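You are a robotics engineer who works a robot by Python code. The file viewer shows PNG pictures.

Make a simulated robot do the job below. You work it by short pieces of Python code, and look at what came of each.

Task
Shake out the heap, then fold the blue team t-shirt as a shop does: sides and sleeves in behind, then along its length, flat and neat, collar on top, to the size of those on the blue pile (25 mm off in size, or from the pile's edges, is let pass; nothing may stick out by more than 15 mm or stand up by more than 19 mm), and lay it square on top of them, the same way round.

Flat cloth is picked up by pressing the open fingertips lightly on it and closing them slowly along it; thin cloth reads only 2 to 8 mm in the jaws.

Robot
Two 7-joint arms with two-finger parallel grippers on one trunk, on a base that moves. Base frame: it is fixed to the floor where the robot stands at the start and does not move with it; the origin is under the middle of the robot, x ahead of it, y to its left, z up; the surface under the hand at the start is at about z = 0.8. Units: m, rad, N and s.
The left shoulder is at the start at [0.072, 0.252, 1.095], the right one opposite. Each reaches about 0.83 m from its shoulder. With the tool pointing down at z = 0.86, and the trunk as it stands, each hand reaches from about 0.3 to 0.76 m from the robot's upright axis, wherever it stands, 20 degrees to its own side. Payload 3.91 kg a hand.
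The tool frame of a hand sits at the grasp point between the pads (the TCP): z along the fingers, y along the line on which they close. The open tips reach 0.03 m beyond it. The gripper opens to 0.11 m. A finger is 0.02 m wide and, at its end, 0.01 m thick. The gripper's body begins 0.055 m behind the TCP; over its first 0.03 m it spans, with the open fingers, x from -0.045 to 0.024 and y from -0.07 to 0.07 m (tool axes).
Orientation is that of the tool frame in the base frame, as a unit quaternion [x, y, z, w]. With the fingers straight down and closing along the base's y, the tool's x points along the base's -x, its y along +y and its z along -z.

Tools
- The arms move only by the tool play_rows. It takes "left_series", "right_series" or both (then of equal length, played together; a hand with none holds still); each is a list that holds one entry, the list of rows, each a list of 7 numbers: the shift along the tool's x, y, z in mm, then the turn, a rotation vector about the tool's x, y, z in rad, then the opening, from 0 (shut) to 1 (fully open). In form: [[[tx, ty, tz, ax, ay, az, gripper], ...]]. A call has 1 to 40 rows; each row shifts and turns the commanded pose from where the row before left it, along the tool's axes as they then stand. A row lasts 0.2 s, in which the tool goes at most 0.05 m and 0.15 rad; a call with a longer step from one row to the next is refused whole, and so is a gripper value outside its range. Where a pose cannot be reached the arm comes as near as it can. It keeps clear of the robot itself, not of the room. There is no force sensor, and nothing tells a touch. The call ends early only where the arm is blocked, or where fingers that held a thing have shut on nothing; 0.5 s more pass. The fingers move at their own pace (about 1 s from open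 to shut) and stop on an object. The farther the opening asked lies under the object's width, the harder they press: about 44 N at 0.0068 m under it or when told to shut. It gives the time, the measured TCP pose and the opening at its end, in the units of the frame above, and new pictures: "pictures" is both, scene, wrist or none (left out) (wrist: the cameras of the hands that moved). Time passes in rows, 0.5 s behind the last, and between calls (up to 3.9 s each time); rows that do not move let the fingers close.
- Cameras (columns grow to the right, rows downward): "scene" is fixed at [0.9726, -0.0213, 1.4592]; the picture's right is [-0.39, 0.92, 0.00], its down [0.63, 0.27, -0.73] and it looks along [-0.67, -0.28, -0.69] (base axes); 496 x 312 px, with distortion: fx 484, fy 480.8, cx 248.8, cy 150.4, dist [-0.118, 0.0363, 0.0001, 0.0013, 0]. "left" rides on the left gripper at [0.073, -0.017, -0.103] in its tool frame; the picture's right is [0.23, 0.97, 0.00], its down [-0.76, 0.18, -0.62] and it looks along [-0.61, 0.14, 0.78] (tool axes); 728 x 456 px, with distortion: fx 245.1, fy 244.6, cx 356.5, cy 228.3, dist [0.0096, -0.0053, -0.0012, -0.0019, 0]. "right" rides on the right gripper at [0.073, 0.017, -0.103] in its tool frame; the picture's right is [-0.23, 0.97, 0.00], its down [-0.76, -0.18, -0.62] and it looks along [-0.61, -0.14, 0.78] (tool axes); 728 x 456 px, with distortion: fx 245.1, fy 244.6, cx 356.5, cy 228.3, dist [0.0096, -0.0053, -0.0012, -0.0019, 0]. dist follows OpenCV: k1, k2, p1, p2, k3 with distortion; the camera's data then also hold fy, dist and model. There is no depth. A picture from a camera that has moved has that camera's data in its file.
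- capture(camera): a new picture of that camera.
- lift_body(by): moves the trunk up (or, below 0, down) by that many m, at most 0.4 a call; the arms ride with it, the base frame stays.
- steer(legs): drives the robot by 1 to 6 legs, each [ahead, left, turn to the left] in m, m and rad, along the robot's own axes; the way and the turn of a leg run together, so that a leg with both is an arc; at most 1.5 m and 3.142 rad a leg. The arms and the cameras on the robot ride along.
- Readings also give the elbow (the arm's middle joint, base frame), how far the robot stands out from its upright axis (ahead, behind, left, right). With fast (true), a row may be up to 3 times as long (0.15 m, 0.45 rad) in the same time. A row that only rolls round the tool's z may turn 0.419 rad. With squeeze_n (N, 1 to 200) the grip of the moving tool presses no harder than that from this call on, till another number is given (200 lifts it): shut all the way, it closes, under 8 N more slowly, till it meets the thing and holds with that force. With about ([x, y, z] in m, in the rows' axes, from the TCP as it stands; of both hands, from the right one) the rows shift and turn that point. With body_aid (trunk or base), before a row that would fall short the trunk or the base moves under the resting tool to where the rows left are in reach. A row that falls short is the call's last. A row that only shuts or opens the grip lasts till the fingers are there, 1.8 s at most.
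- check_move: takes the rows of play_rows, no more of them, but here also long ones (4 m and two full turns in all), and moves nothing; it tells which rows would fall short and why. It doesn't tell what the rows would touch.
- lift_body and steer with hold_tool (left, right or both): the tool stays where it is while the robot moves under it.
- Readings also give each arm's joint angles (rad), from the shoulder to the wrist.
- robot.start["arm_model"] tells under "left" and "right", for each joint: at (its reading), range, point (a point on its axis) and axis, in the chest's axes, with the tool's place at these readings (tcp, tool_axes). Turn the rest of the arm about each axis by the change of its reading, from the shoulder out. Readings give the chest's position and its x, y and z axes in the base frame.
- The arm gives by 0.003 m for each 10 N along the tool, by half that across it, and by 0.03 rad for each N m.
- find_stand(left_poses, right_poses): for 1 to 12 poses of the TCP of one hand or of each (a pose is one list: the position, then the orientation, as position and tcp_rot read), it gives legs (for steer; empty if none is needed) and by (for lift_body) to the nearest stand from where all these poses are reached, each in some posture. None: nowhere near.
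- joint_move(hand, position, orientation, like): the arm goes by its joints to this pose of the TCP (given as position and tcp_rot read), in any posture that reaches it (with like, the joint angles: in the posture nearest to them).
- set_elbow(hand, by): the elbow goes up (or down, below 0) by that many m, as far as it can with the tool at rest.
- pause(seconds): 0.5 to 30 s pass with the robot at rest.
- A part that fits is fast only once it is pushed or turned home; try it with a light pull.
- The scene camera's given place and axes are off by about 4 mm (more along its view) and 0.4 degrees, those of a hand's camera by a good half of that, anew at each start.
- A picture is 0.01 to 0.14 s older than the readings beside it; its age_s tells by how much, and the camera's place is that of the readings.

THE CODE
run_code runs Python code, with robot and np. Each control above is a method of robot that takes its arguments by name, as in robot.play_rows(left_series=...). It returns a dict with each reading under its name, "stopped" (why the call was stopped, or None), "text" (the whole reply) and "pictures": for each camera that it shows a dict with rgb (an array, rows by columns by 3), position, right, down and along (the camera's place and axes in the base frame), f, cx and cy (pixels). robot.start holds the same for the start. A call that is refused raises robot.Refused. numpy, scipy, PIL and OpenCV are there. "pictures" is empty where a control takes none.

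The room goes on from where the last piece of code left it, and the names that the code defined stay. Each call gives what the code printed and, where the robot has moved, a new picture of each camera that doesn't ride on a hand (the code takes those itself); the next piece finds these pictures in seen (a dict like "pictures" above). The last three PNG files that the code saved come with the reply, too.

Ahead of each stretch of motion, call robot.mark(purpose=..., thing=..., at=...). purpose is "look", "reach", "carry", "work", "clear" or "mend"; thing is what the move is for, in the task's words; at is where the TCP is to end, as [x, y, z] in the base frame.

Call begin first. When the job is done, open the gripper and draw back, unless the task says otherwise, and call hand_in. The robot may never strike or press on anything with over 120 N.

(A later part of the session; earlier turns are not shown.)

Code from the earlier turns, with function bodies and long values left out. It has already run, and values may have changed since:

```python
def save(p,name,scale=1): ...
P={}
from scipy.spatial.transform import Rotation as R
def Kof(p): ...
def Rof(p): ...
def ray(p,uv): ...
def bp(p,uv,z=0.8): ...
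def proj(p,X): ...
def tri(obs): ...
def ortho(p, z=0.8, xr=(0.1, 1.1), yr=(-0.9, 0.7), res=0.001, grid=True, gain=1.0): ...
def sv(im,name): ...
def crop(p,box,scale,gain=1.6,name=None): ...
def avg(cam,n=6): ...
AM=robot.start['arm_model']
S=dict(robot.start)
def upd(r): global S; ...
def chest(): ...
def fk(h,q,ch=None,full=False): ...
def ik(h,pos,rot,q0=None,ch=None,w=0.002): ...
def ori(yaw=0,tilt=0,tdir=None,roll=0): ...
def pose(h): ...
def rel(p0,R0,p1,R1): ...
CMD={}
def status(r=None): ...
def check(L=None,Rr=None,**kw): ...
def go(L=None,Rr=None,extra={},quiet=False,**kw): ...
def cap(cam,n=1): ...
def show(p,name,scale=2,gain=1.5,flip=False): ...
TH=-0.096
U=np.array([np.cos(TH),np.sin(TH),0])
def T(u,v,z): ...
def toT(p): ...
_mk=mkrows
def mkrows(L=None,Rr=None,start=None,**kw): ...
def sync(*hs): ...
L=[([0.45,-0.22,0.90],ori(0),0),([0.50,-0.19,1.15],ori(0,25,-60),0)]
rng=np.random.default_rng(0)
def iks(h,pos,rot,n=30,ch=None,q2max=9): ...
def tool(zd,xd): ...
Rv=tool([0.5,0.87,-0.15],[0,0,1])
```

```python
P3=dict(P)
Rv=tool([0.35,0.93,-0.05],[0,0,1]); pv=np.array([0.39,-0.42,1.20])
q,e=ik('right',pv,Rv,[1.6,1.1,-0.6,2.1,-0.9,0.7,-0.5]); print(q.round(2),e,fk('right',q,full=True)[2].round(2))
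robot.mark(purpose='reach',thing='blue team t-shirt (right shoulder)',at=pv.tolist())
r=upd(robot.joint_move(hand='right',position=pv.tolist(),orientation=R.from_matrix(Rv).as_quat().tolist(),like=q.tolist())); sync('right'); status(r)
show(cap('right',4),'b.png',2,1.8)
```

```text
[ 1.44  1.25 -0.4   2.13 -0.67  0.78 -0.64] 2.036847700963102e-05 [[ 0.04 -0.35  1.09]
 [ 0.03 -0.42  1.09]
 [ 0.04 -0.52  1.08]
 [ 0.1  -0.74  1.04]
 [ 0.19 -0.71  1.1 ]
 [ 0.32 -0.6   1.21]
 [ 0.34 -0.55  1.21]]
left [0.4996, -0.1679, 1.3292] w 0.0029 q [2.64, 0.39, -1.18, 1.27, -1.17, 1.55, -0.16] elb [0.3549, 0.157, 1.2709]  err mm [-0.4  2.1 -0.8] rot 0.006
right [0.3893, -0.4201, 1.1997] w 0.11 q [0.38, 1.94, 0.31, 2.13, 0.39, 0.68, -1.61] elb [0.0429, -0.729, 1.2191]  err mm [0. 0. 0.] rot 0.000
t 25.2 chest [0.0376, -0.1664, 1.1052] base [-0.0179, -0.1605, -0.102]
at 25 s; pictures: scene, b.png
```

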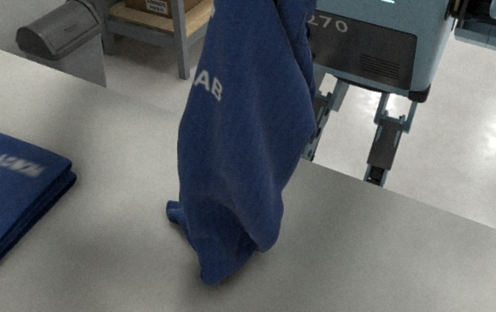

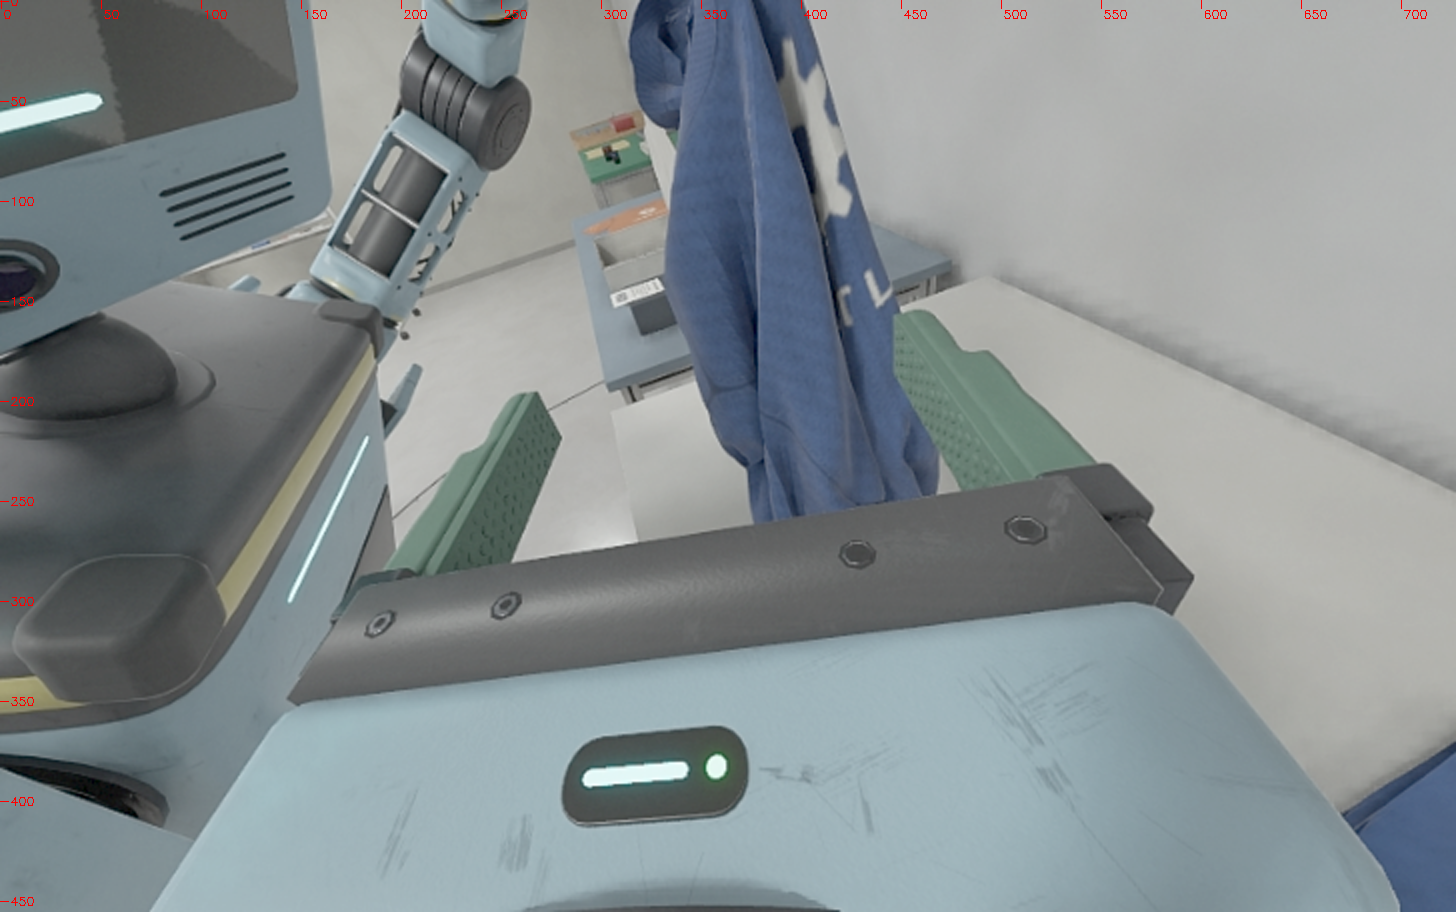

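```python
P4=dict(P)
crop(P['right'],(290,0,490,270),4.4,1.7,'a.png'); crop(cap('left',3),(280,110,440,270),6,1.3,'b.png')
```

```text
at 26 s; pictures: a.png, b.png
```

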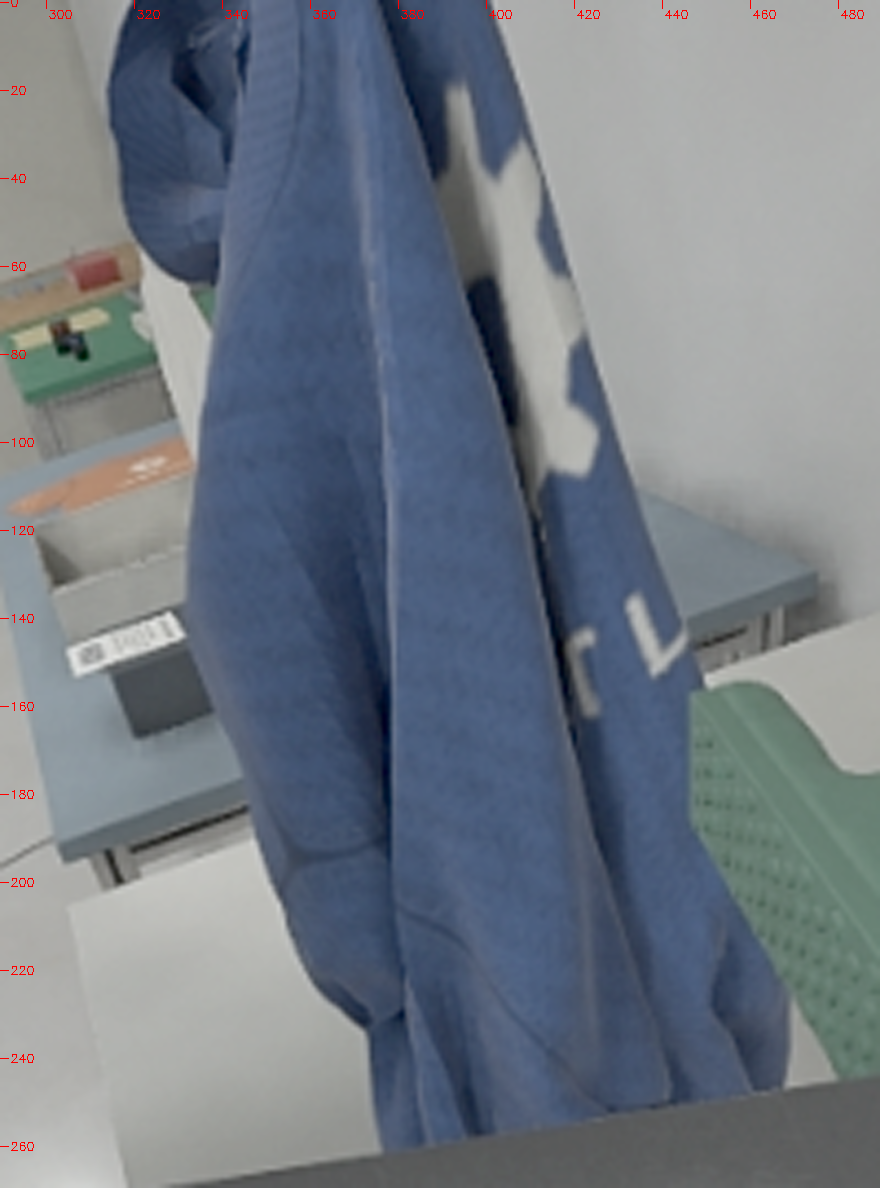

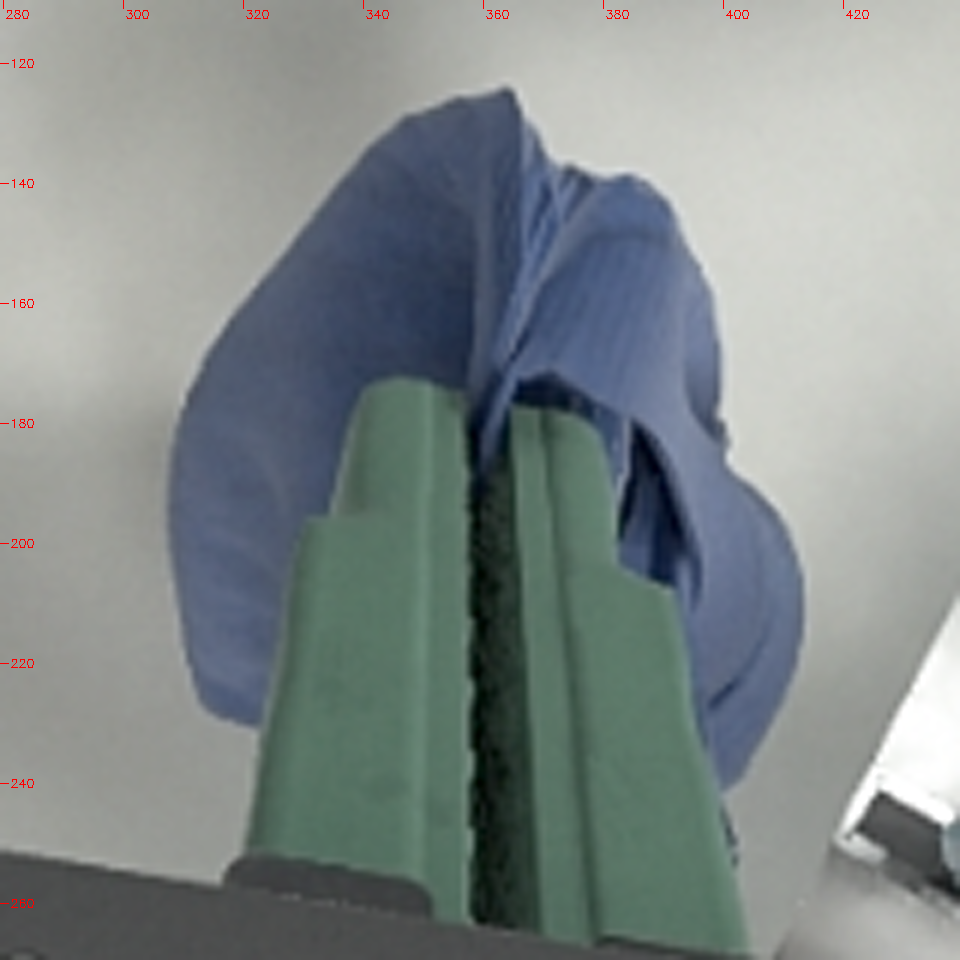

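```python
for y in(-0.2,-0.17):
    d=ray(P['right'],[(355,194),(339,63)]); o=P['right']['position']; print((o+d*((y-o[1])/d[:,1])[:,None]).round(3))
robot.mark(purpose='work',thing='blue team t-shirt (lift and turn to free the other shoulder)',at=[0.51,-0.16,1.47])
L=[([0.51,-0.16,1.47],ori(135,55,-70),0)]
check(L); go(L,rstep=0.09)
crop(cap('right',4),(230,0,530,270),4,1.7,'a.png'); show(cap('left',1),'b.png')
```

```text
[[ 0.44  -0.2    1.07 ]
 [ 0.463 -0.2    1.239]]
[[ 0.446 -0.17   1.05 ]
 [ 0.472 -0.17   1.235]]
6 rows: every row is in reach
8 rows
left [0.5095, -0.1571, 1.469] w 0.003 q [2.84, 0.24, -1.12, 0.74, -1.1, 1.56, 0.24] elb [0.3179, 0.1101, 1.3281]  err mm [-0.5  2.9 -1. ] rot 0.010
right [0.3894, -0.4203, 1.1997] w 0.11 q [0.38, 1.94, 0.31, 2.13, 0.39, 0.68, -1.61] elb [0.0429, -0.729, 1.2191]  err mm [ 0.1 -0.2  0. ] rot 0.003
t 27.6 chest [0.0374, -0.1665, 1.1052] base [-0.0179, -0.1605, -0.102]
at 28 s; pictures: scene, a.png, b.png
```

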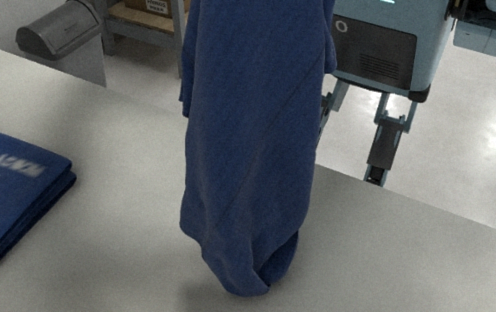

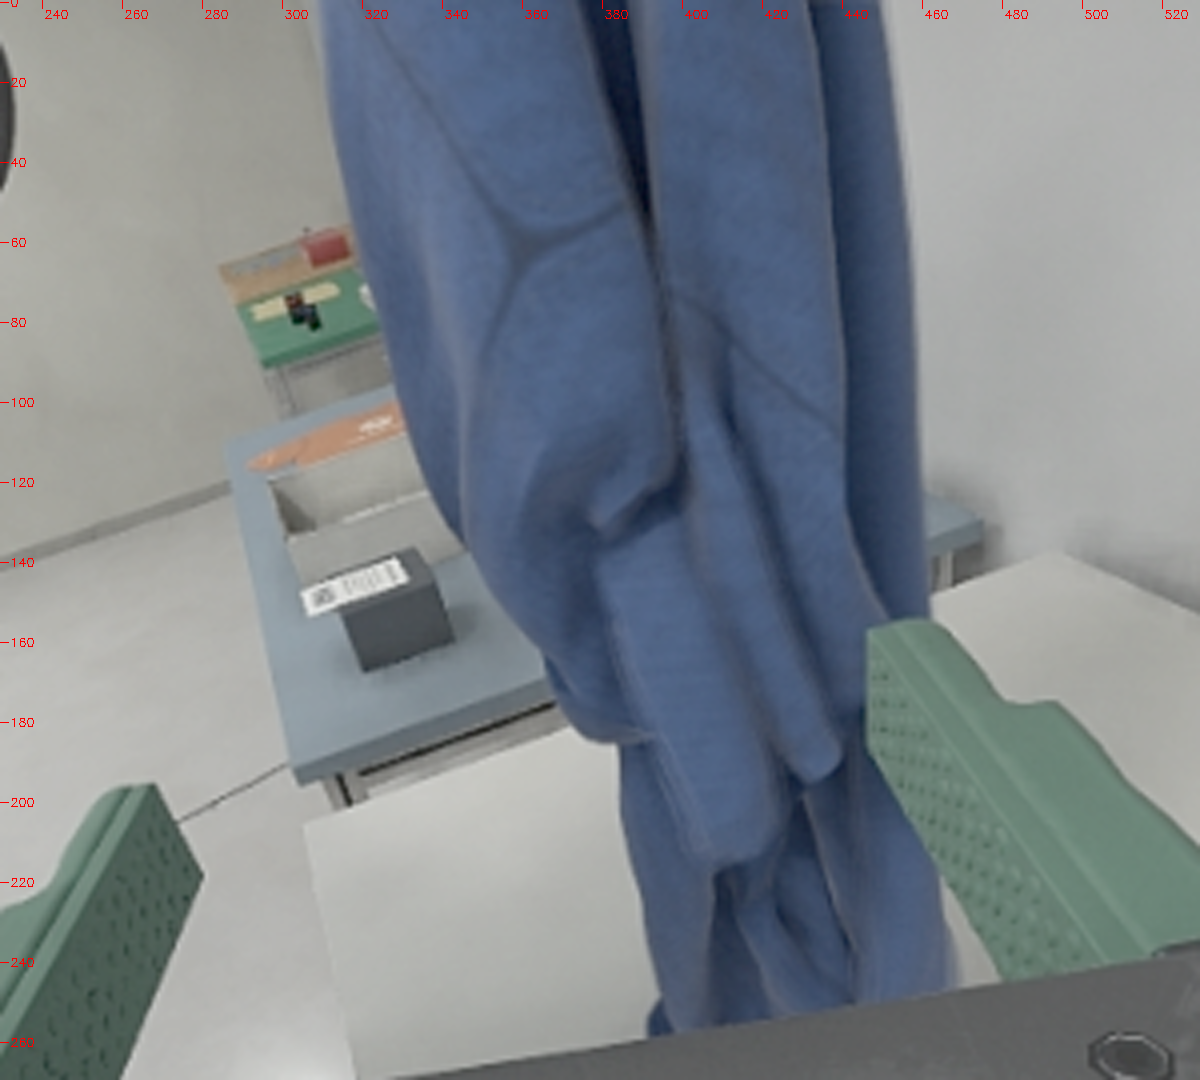

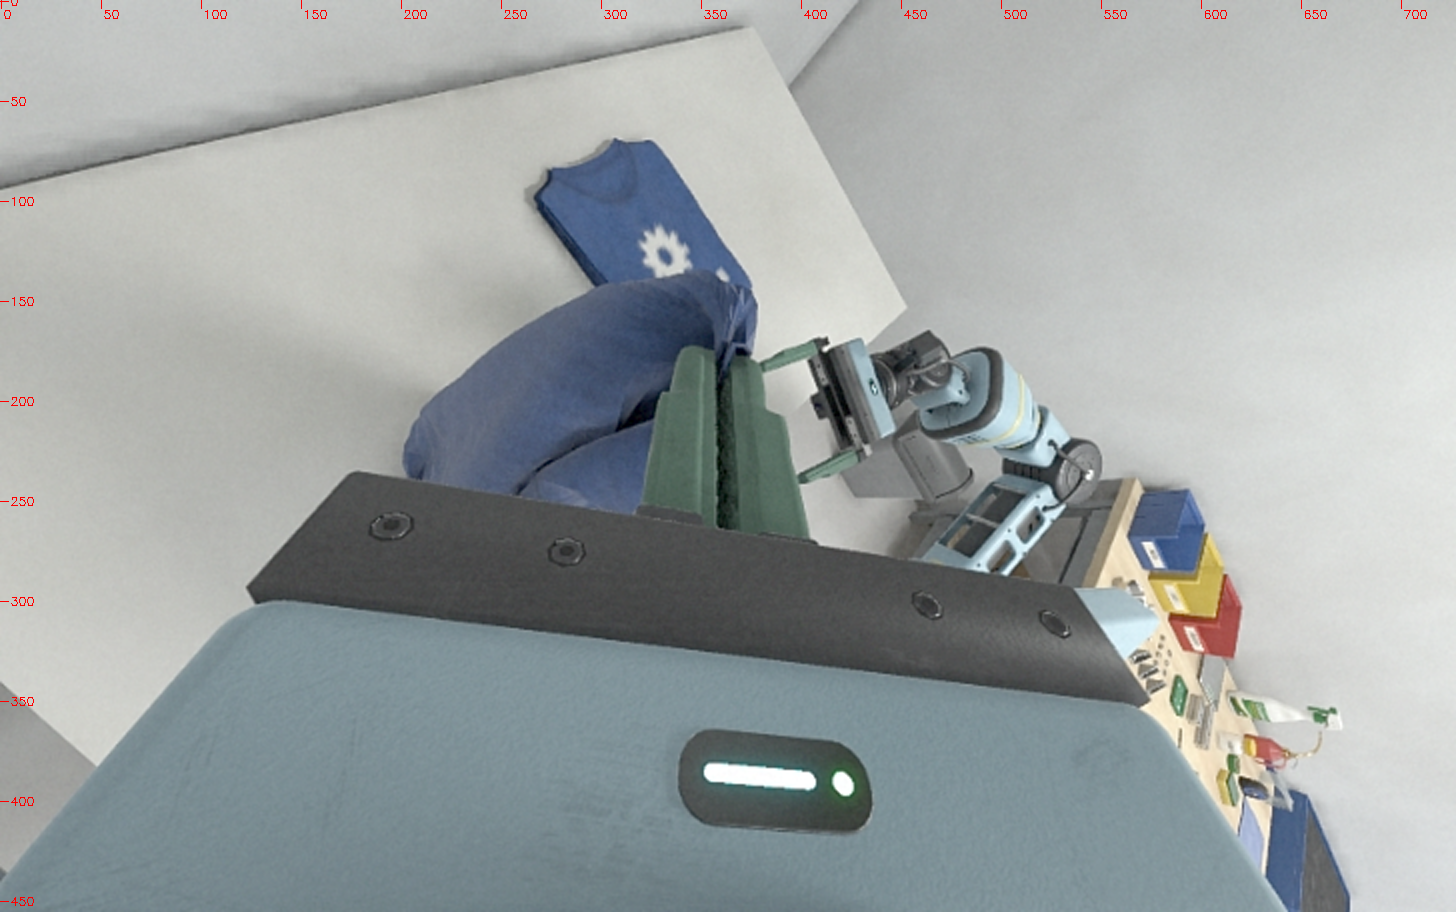

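```python
pa=cap('right',4); crop(pa,(300,0,440,140),7,1.7,'a.png')
d=ray(pa,[(360,61)])[0]; o=pa['position']
for y in(-0.26,-0.22,-0.18): print((o+d*(y-o[1])/d[1]).round(3))
Rg=tool([0.35,0.93,0.0],[0,0,1])
robot.mark(purpose='reach',thing='blue team t-shirt (right shoulder)',at=[0.452,-0.225,1.25])
go(None,[([0.412,-0.335,1.255],Rg,0.8)],step=0.035)
pb=cap('right',4); crop(pb,(250,0,500,260),4,1.7,'b.png')
```

```text
[ 0.466 -0.26   1.242]
[ 0.481 -0.22   1.237]
[ 0.496 -0.18   1.231]
3 rows
left [0.5095, -0.1575, 1.4685] w 0.003 q [2.84, 0.24, -1.13, 0.75, -1.1, 1.56, 0.24] elb [0.319, 0.1111, 1.3281]  err mm [-0.5  2.5 -1.5] rot 0.011
right [0.4123, -0.3352, 1.2556] w 0.088 q [0.1, 2.13, 0.72, 2.11, 0.7, 0.49, -1.73] elb [0.1001, -0.6993, 1.263]  err mm [ 0.3 -0.2  0.6] rot 0.004
t 31.3 chest [0.0373, -0.1668, 1.1052] base [-0.0179, -0.1605, -0.102]
at 31 s; pictures: scene, a.png, b.png
```

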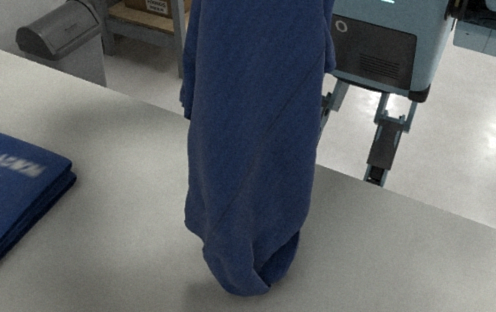

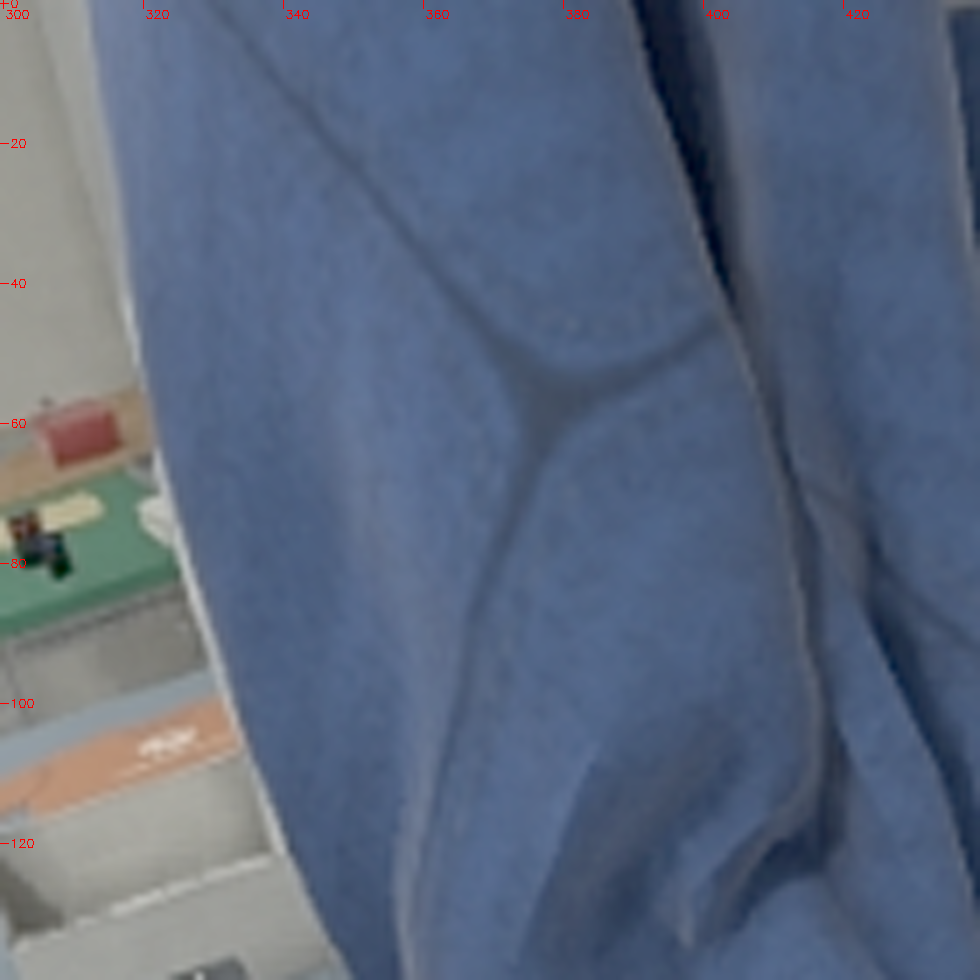

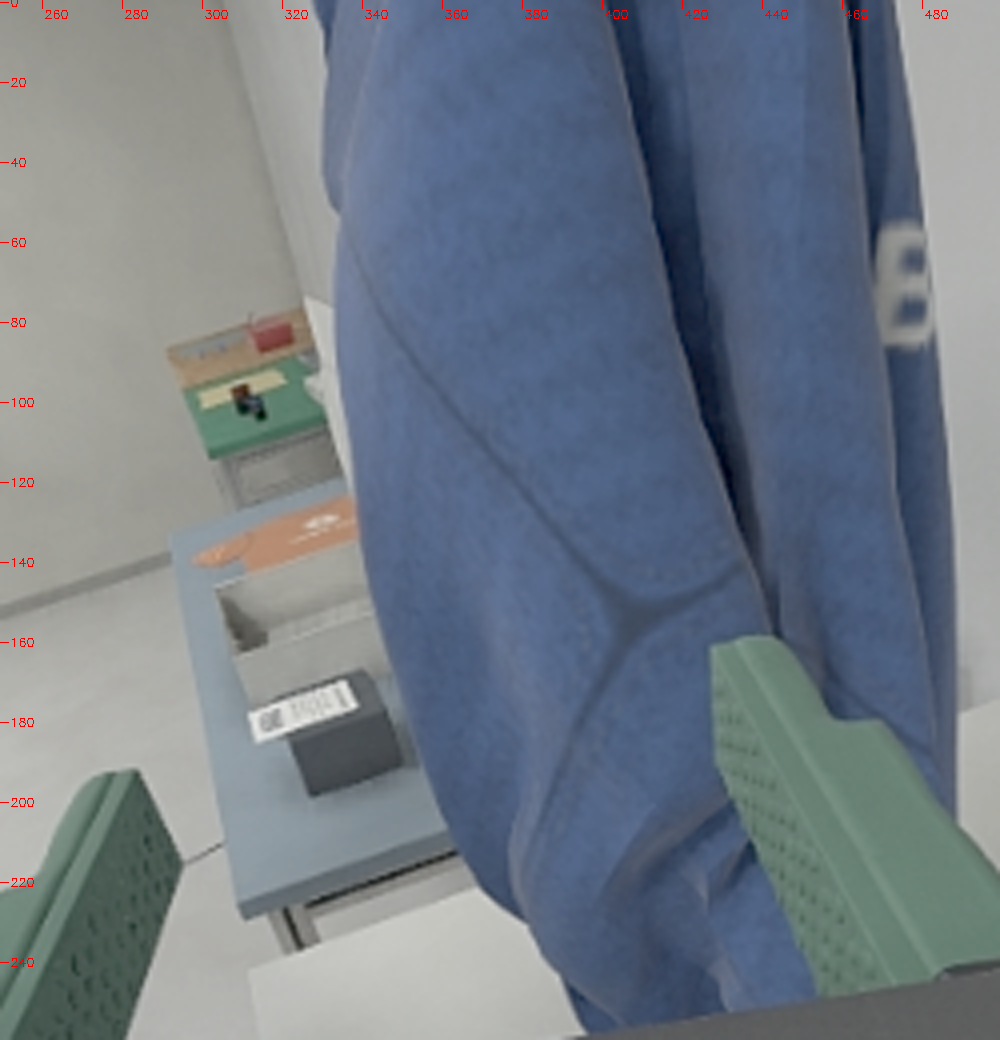

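```python
pc=cap('right',3); crop(pc,(250,0,500,260),4,1.7,'b.png')
print(np.abs(pc['rgb'].astype(float)-pb['rgb']).mean())
X,e=tri([(pa,(377.5,57)),(pb,(406.5,152.5))]); print(X.round(4),e)
print(tri([(pa,(402,45)),(pb,(435.5,141))]))
print(tri([(pa,(398,133)),(pb,(426,225))]))
p,Rm=pose('right'); print('in tool',(Rm.T@(X-p)).round(4))
dist=(X-pb['position'])@Rm[:,2]
for uv in[(342,150),(352,190),(440,150),(420,90),(446,165),(350,87),(375,117)]:
    d=ray(pb,[uv])[0]; Y=pb['position']+d*dist/(d@Rm[:,2]); print(uv,(Rm.T@(Y-p)).round(3))
```

```text
4.02184849142086
[ 0.4878 -0.2505  1.2393] [0.0007647635478724526, 0.0007647635478724409]
(array([ 0.51173032, -0.25797391,  1.24295676]), [0.0005041139411556537, 0.0005041139411556407])
(array([ 0.49122588, -0.26761795,  1.16668521]), [0.0007215098130391558, 0.0007215098130392725])
in tool [-0.0163  0.0409  0.1058]
(342, 150) [-0.002 -0.014  0.106]
(352, 190) [-0.042 -0.015  0.106]
(440, 150) [-0.021  0.069  0.106]
(420, 90) [0.029 0.055 0.106]
(446, 165) [-0.036  0.074  0.106]
(350, 87) [0.043 0.005 0.106]
(375, 117) [0.018 0.019 0.106]
at 32 s; pictures: b.png
```

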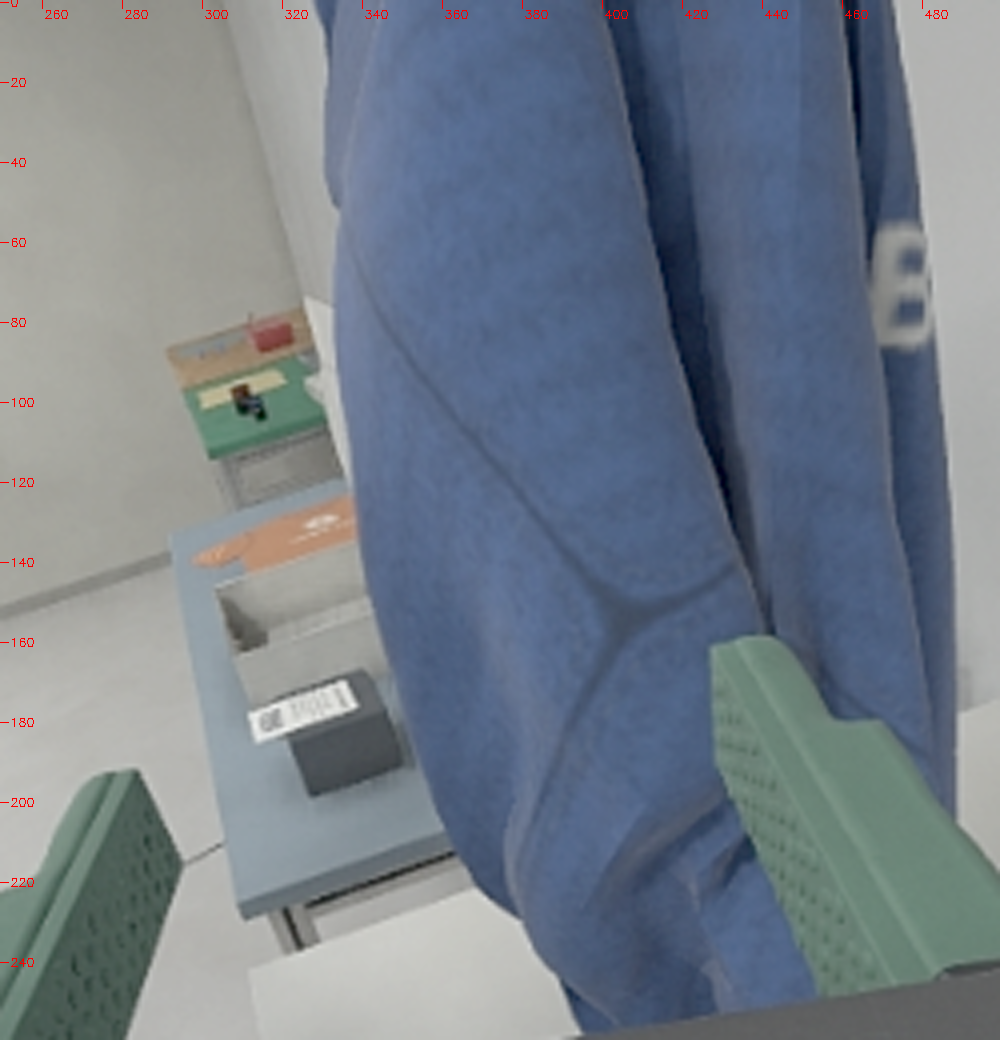

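```python
p,Rm=CMD['right']
g1=p+Rm@np.array([-0.012,0.029,0.055]); g2=p+Rm@np.array([-0.012,0.029,0.104])
go(None,[(g1,Rm,0.85),(g2,Rm,0.85)],step=[0.035,0.025])
pb=cap('right',2); crop(pb,(200,0,520,300),3.6,1.7,'b.png')
```

```text
4 rows
left [0.5101, -0.1568, 1.4685] w 0.003 q [2.84, 0.24, -1.13, 0.75, -1.1, 1.56, 0.24] elb [0.318, 0.111, 1.3283]  err mm [ 0.1  3.2 -1.5] rot 0.011
right [0.4762, -0.2474, 1.2433] w 0.094 q [-0.25, 2.38, 1.03, 1.95, 0.93, 0.34, -1.98] elb [0.1981, -0.648, 1.2689]  err mm [0.4 0.5 0.3] rot 0.009
t 33.3 chest [0.0378, -0.1663, 1.1047] base [-0.0179, -0.1604, -0.102]
at 33 s; pictures: scene, b.png
```

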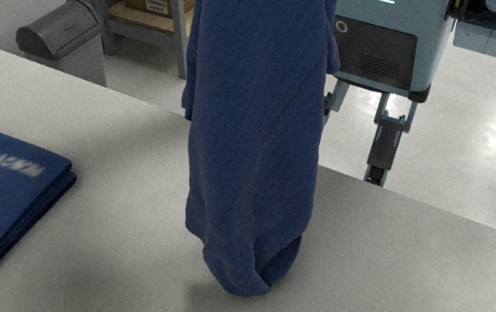

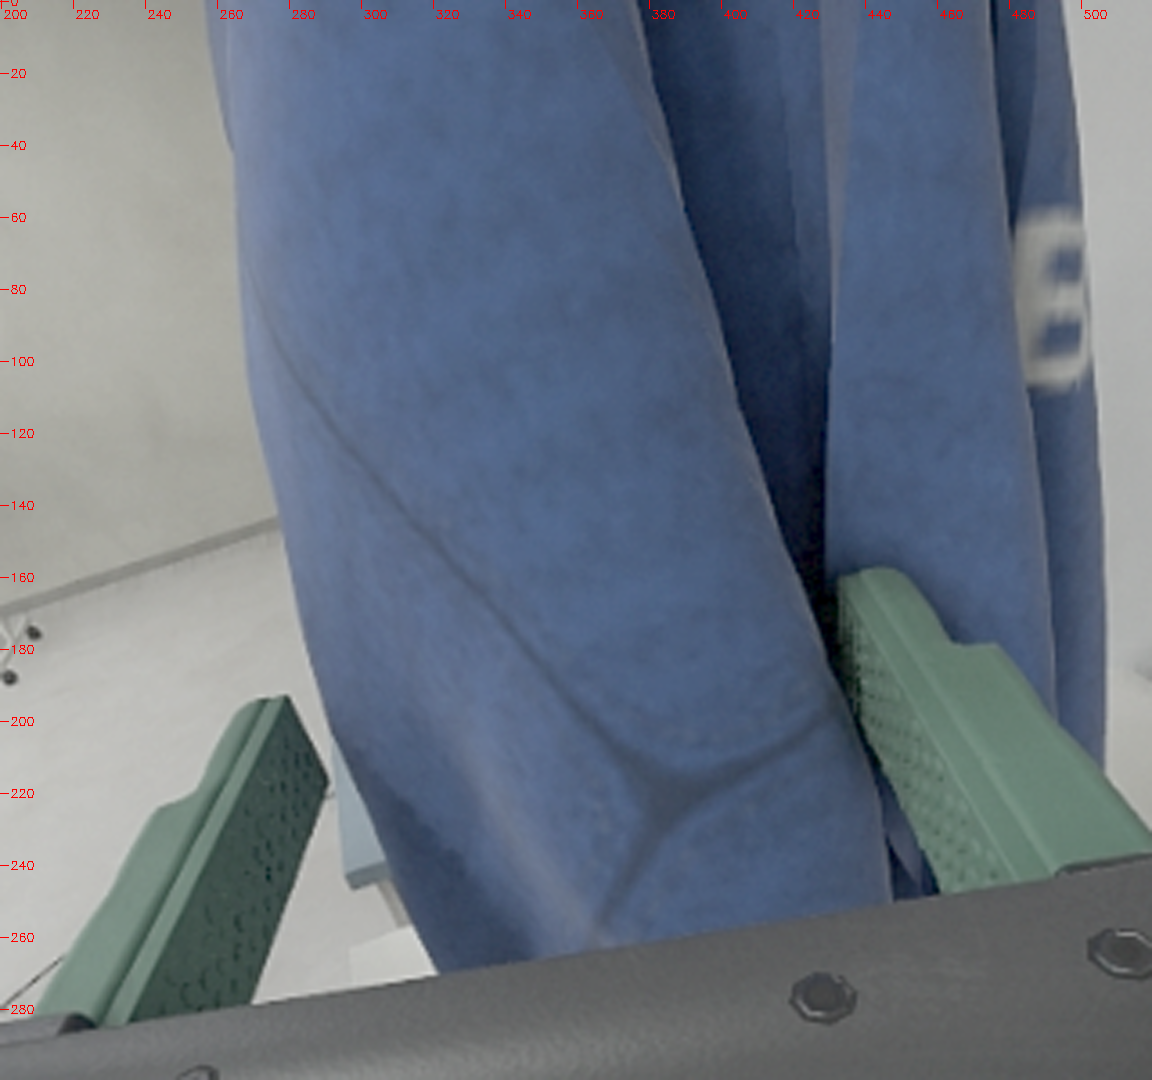

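```python
p,Rm=CMD['right']
go(None,[(p+Rm@np.array([0,0.002,0.008]),Rm,0.6),(None,None,0.0),(None,None,0.0)],ns=[2,4,1])
pb=cap('right',2); crop(pb,(200,0,520,300),3.6,1.7,'b.png')
```

```text
7 rows
left [0.51, -0.1569, 1.4685] w 0.003 q [2.84, 0.24, -1.13, 0.75, -1.1, 1.56, 0.24] elb [0.318, 0.111, 1.3283]  err mm [ 0.   3.1 -1.5] rot 0.011
right [0.4811, -0.2407, 1.2433] w 0.0026 q [-0.26, 2.4, 1.04, 1.93, 0.93, 0.34, -1.99] elb [0.2041, -0.643, 1.2699]  err mm [0.6 0.4 0.3] rot 0.003
t 37.7 chest [0.0377, -0.1664, 1.1047] base [-0.0179, -0.1605, -0.102]
at 38 s; pictures: scene, b.png
```

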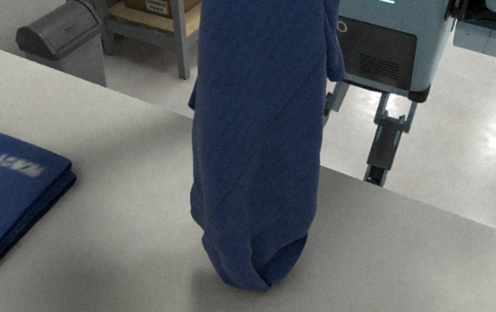

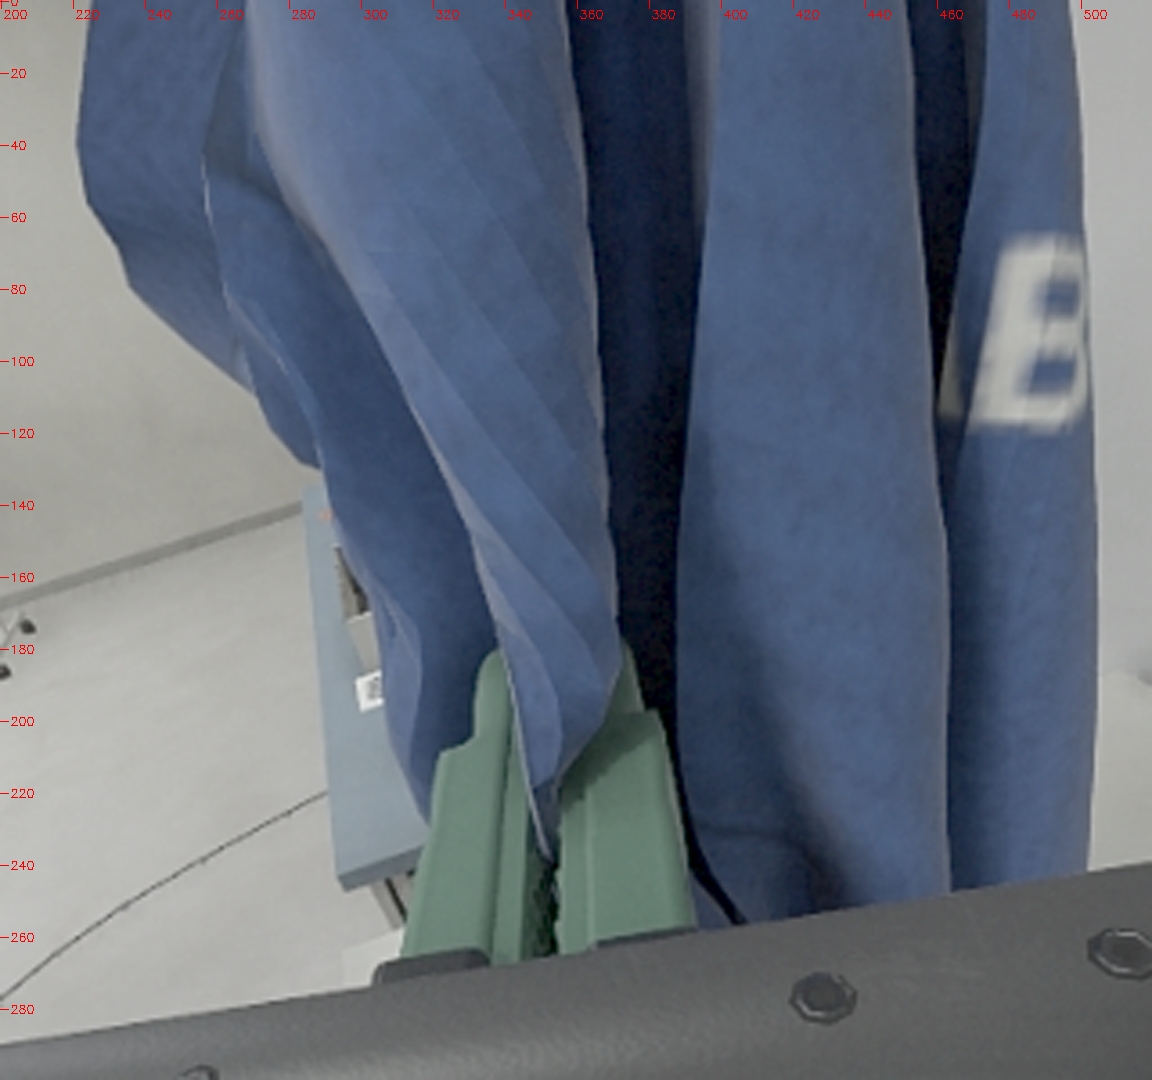

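```python
def tl(az,el,roll=0):
    """tool pointing to azimuth az (deg, table frame), el deg below the horizontal, camera on top; roll about the tool's z"""
    a=np.radians(az)+TH; e=np.radians(el)
    z=np.array([np.cos(a)*np.cos(e),np.sin(a)*np.cos(e),-np.sin(e)]); x=np.array([np.cos(a)*np.sin(e),np.sin(a)*np.sin(e),np.cos(e)])
    return np.c_[x,np.cross(z,x),z]@R.from_euler('z',roll,degrees=True).as_matrix()
print(toT(pose('left')[0]),toT(pose('right')[0]),toT(np.array(S['robot x, y, heading'][:2]+[0])))
print(toT(pose('left')[1].T).round(2))
for p,Rm in [(T(0.5,-0.25,1.45),tl(60,20)),(T(0.5,-0.25,1.52),tl(60,0)),(T(0.5,-0.3,1.52),tl(50,0)),(T(0.5,-0.2,1.40),tl(60,30)),(T(0.48,-0.1,1.38),tl(60,20))]:
    check(None,[(p,Rm,0)])
```

```text
[ 0.522691   -0.10729273  1.4685    ] [ 0.50195652 -0.19347701  1.2433    ] [-0.00243324 -0.16147675  0.        ]
[[ 0.61 -0.28  0.74]
 [-0.71 -0.61  0.35]
 [ 0.35 -0.75 -0.57]]
5 rows: every row is in reach
7 rows: every row is in reach
7 rows: every row is in reach
5 rows: right hand would fall short: row 5 (row 5: joint 2 at its end (1 is at the shoulder); short by 0.021 m and 0.087 rad; another posture of the arm reaches the last pose; with body_aid the robot looks for a place from which the rows are in reach)
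4 rows: right hand would fall short: row 3, 4 (row 3: joint 2 at its end (1 is at the shoulder); short by 0.018 m and 0.052 rad; another posture of the arm reaches the last pose; with body_aid the robot looks for a place from which the rows are in reach)
at 38 s; pictures: scene
```

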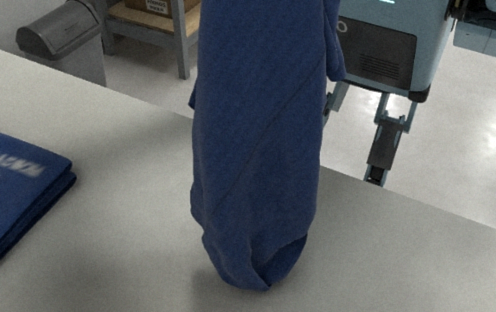

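```python
def tip(h): p,Rm=pose(h); return p+0.03*Rm[:,2]
def attip(p,Rm,g=0.0,d=0.03): return (np.array(p)-d*Rm[:,2],Rm,g)
print(np.linalg.norm(tip('left')-tip('right')))
L=[attip(T(0.53,-0.055,1.53),tl(-60,10))]; Rr=[attip(T(0.53,-0.27,1.53),tl(60,3))]
r=check(L,Rr,step=0.035)
if 'short' not in r['text']:
    robot.mark(purpose='work',thing='blue team t-shirt (spread it between the hands)',at=Rr[0][0].tolist())
    go(L,Rr,step=0.035)
    show(cap('left',1),'a.png'); show(cap('right',2),'b.png'); show(cap('scene',3),'c.png',3,1.7)
```

```text
0.21249739352872632
9 rows: every row is in reach
9 rows
left [0.5103, -0.0756, 1.5336] w 0.0029 q [2.76, 0.5, -0.96, 1.02, -1.16, 1.24, -0.1] elb [0.323, 0.195, 1.2961]  err mm [ 0.3  3.1 -1.6] rot 0.003
right [0.4858, -0.344, 1.5318] w 0.0026 q [0.08, 2.56, 1.12, 1.14, -0.09, 0.78, -0.58] elb [0.1491, -0.5919, 1.355]  err mm [ 1.5 -0.1  0.2] rot 0.006
t 40.6 chest [0.0379, -0.1664, 1.1052] base [-0.0179, -0.1605, -0.102]
at 42 s; pictures: scene, a.png, b.png, c.png
```

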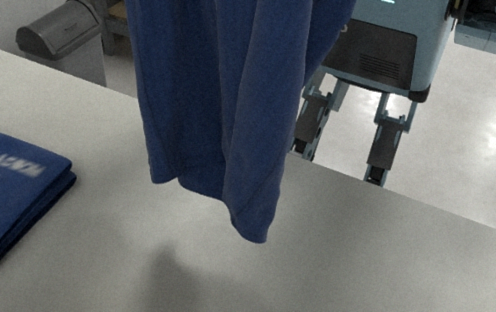

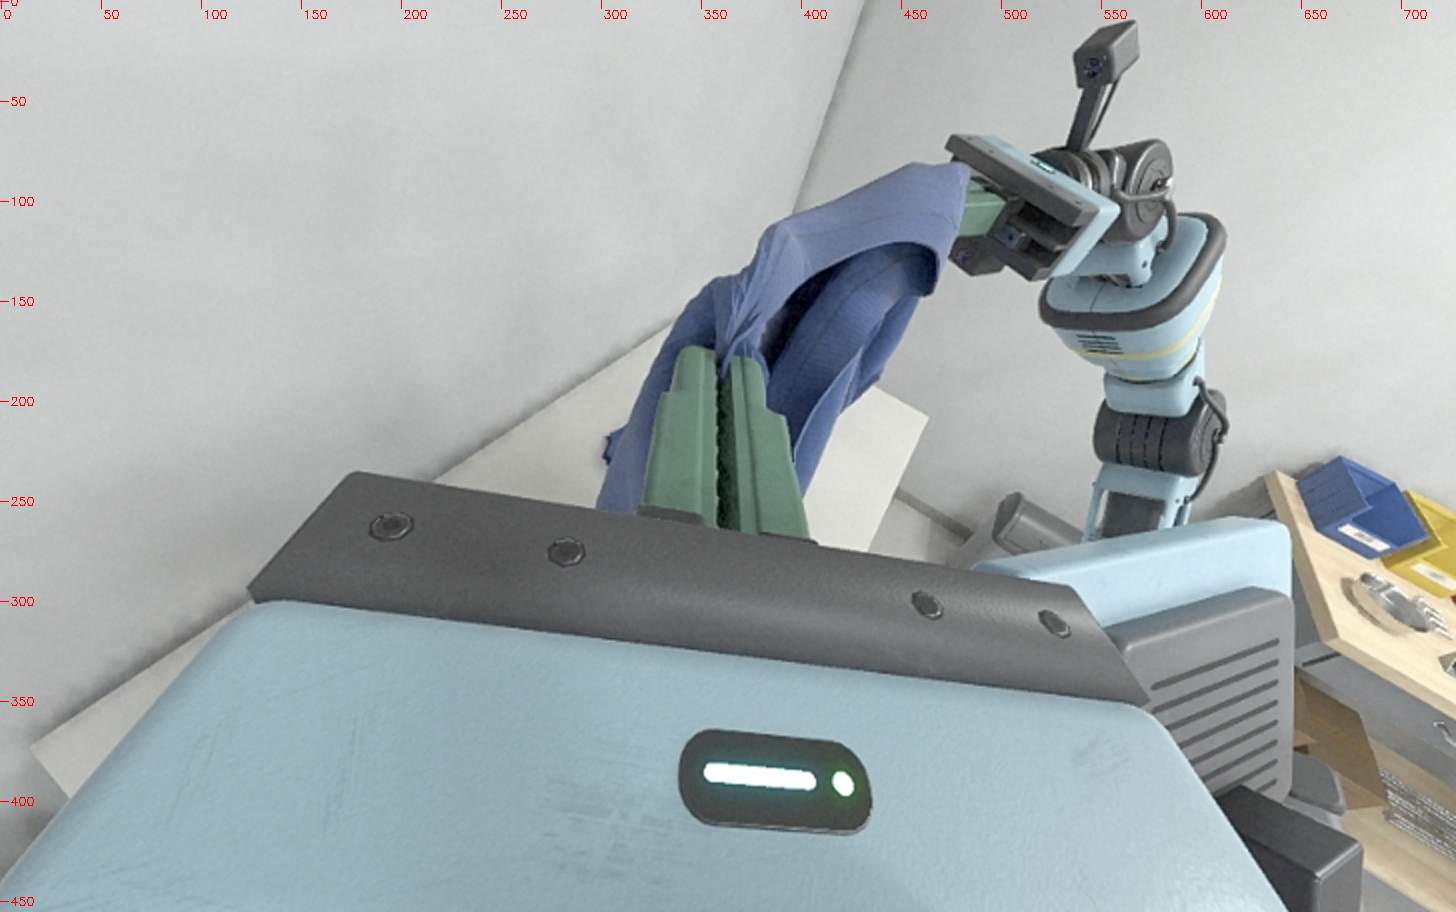

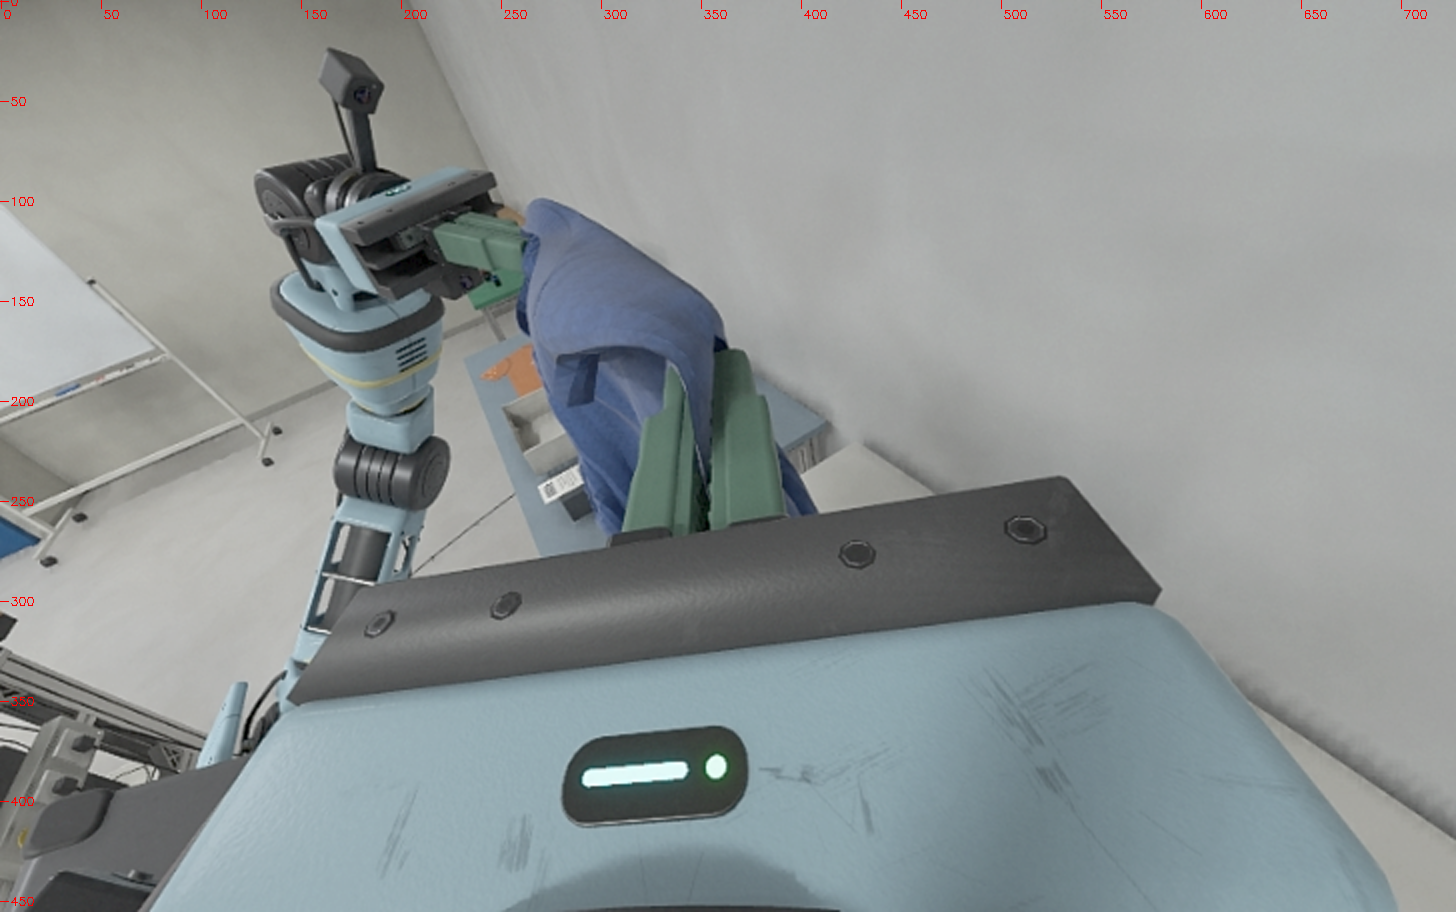

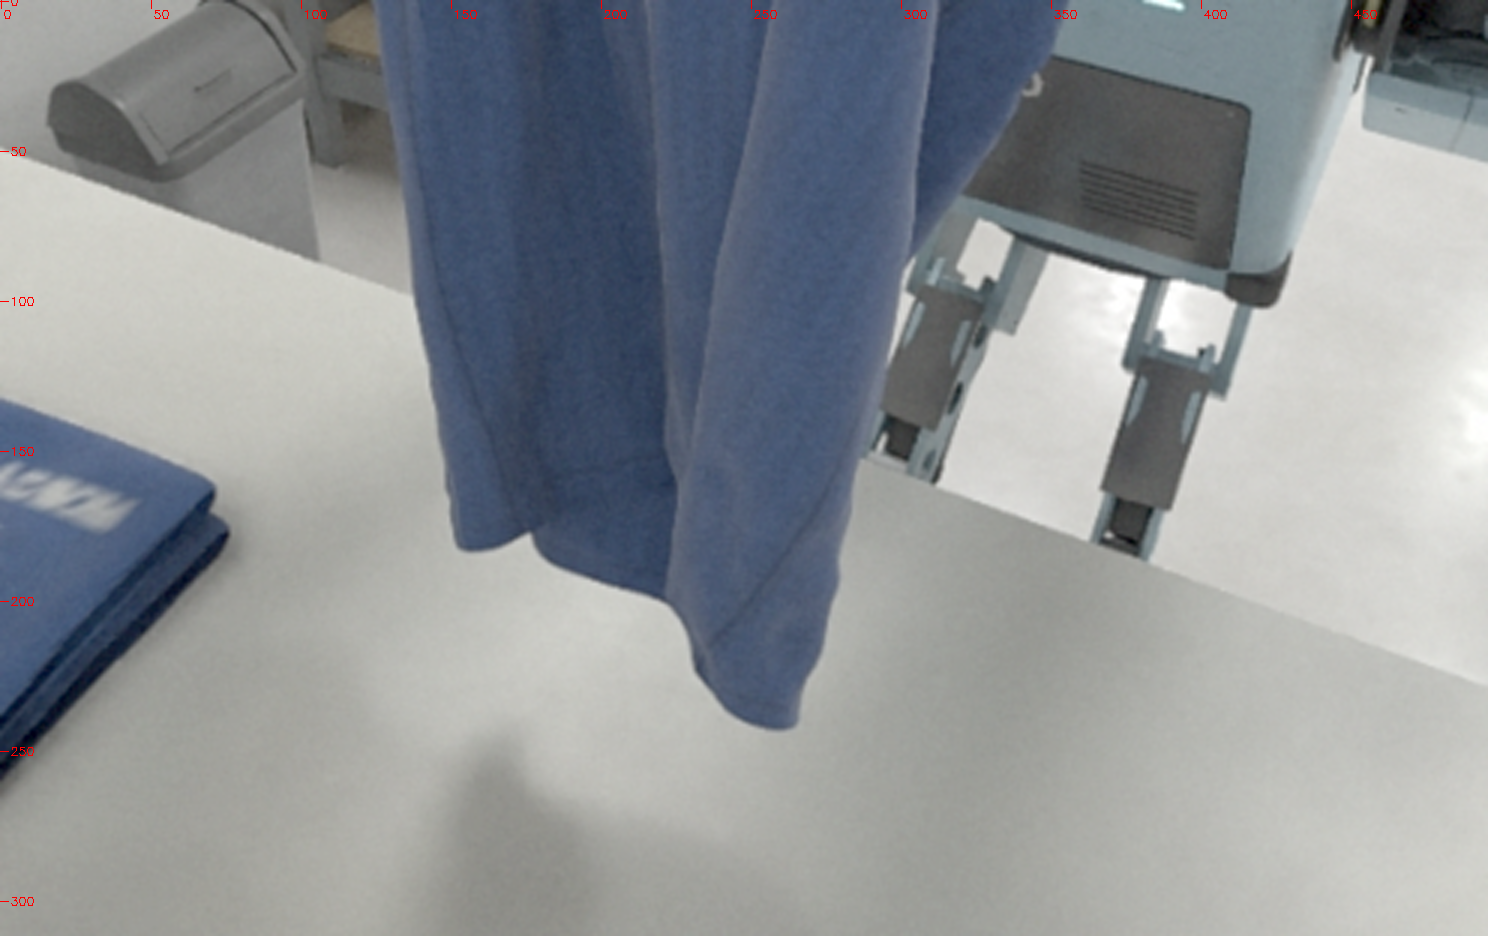

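```python
pL,RL=CMD['left']; pR,RR=CMD['right']
for du,z in[(0.12,1.45),(0.15,1.45),(0.15,1.42)]:
    check([attip(T(0.53+du,-0.01,z),tl(-40,10))],[attip(T(0.53+du,-0.225,z),tl(40,3))])
robot.mark(purpose='work',thing='blue team t-shirt (shake it out)',at=pR.tolist())
dn=np.array([0,0,-0.075])-U*0.03
seq=[dn,0*dn,0*dn,dn,0*dn,0*dn]
go([(pL+d,RL,0) for d in seq],[(pR+d,RR,0) for d in seq],step=0.14,extra={'fast':True})
show(cap('scene',3),'c.png',3,1.7)
```

```text
4 rows: right hand would fall short: row 3, 4 (row 3: joint 2 at its end (1 is at the shoulder); short by 0.029 m and 0.07 rad; another posture of the arm reaches the last pose; with body_aid the robot looks for a place from which the rows are in reach)
4 rows: right hand would fall short: row 2, 3, 4 (row 2: joint 2 at its end (1 is at the shoulder); short by 0.024 m and 0.052 rad; another posture of the arm reaches the last pose; with body_aid the robot looks for a place from which the rows are in reach)
5 rows: right hand would fall short: row 3, 4, 5 (row 3: joint 2 at its end (1 is at the shoulder); short by 0.01 m and 0.017 rad; another posture of the arm reaches the last pose; with body_aid the robot looks for a place from which the rows are in reach)
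6 rows
left [0.5101, -0.0755, 1.5337] w 0.0029 q [2.76, 0.5, -0.96, 1.01, -1.16, 1.24, -0.1] elb [0.323, 0.195, 1.2961]  err mm [ 0.1  3.2 -1.5] rot 0.003
right [0.4848, -0.3433, 1.5313] w 0.0026 q [0.09, 2.56, 1.11, 1.15, -0.07, 0.77, -0.59] elb [0.147, -0.5921, 1.355]  err mm [ 0.5  0.6 -0.3] rot 0.007
t 45.9 chest [0.0377, -0.1663, 1.105] base [-0.0179, -0.1605, -0.102]
at 46 s; pictures: scene, c.png
```

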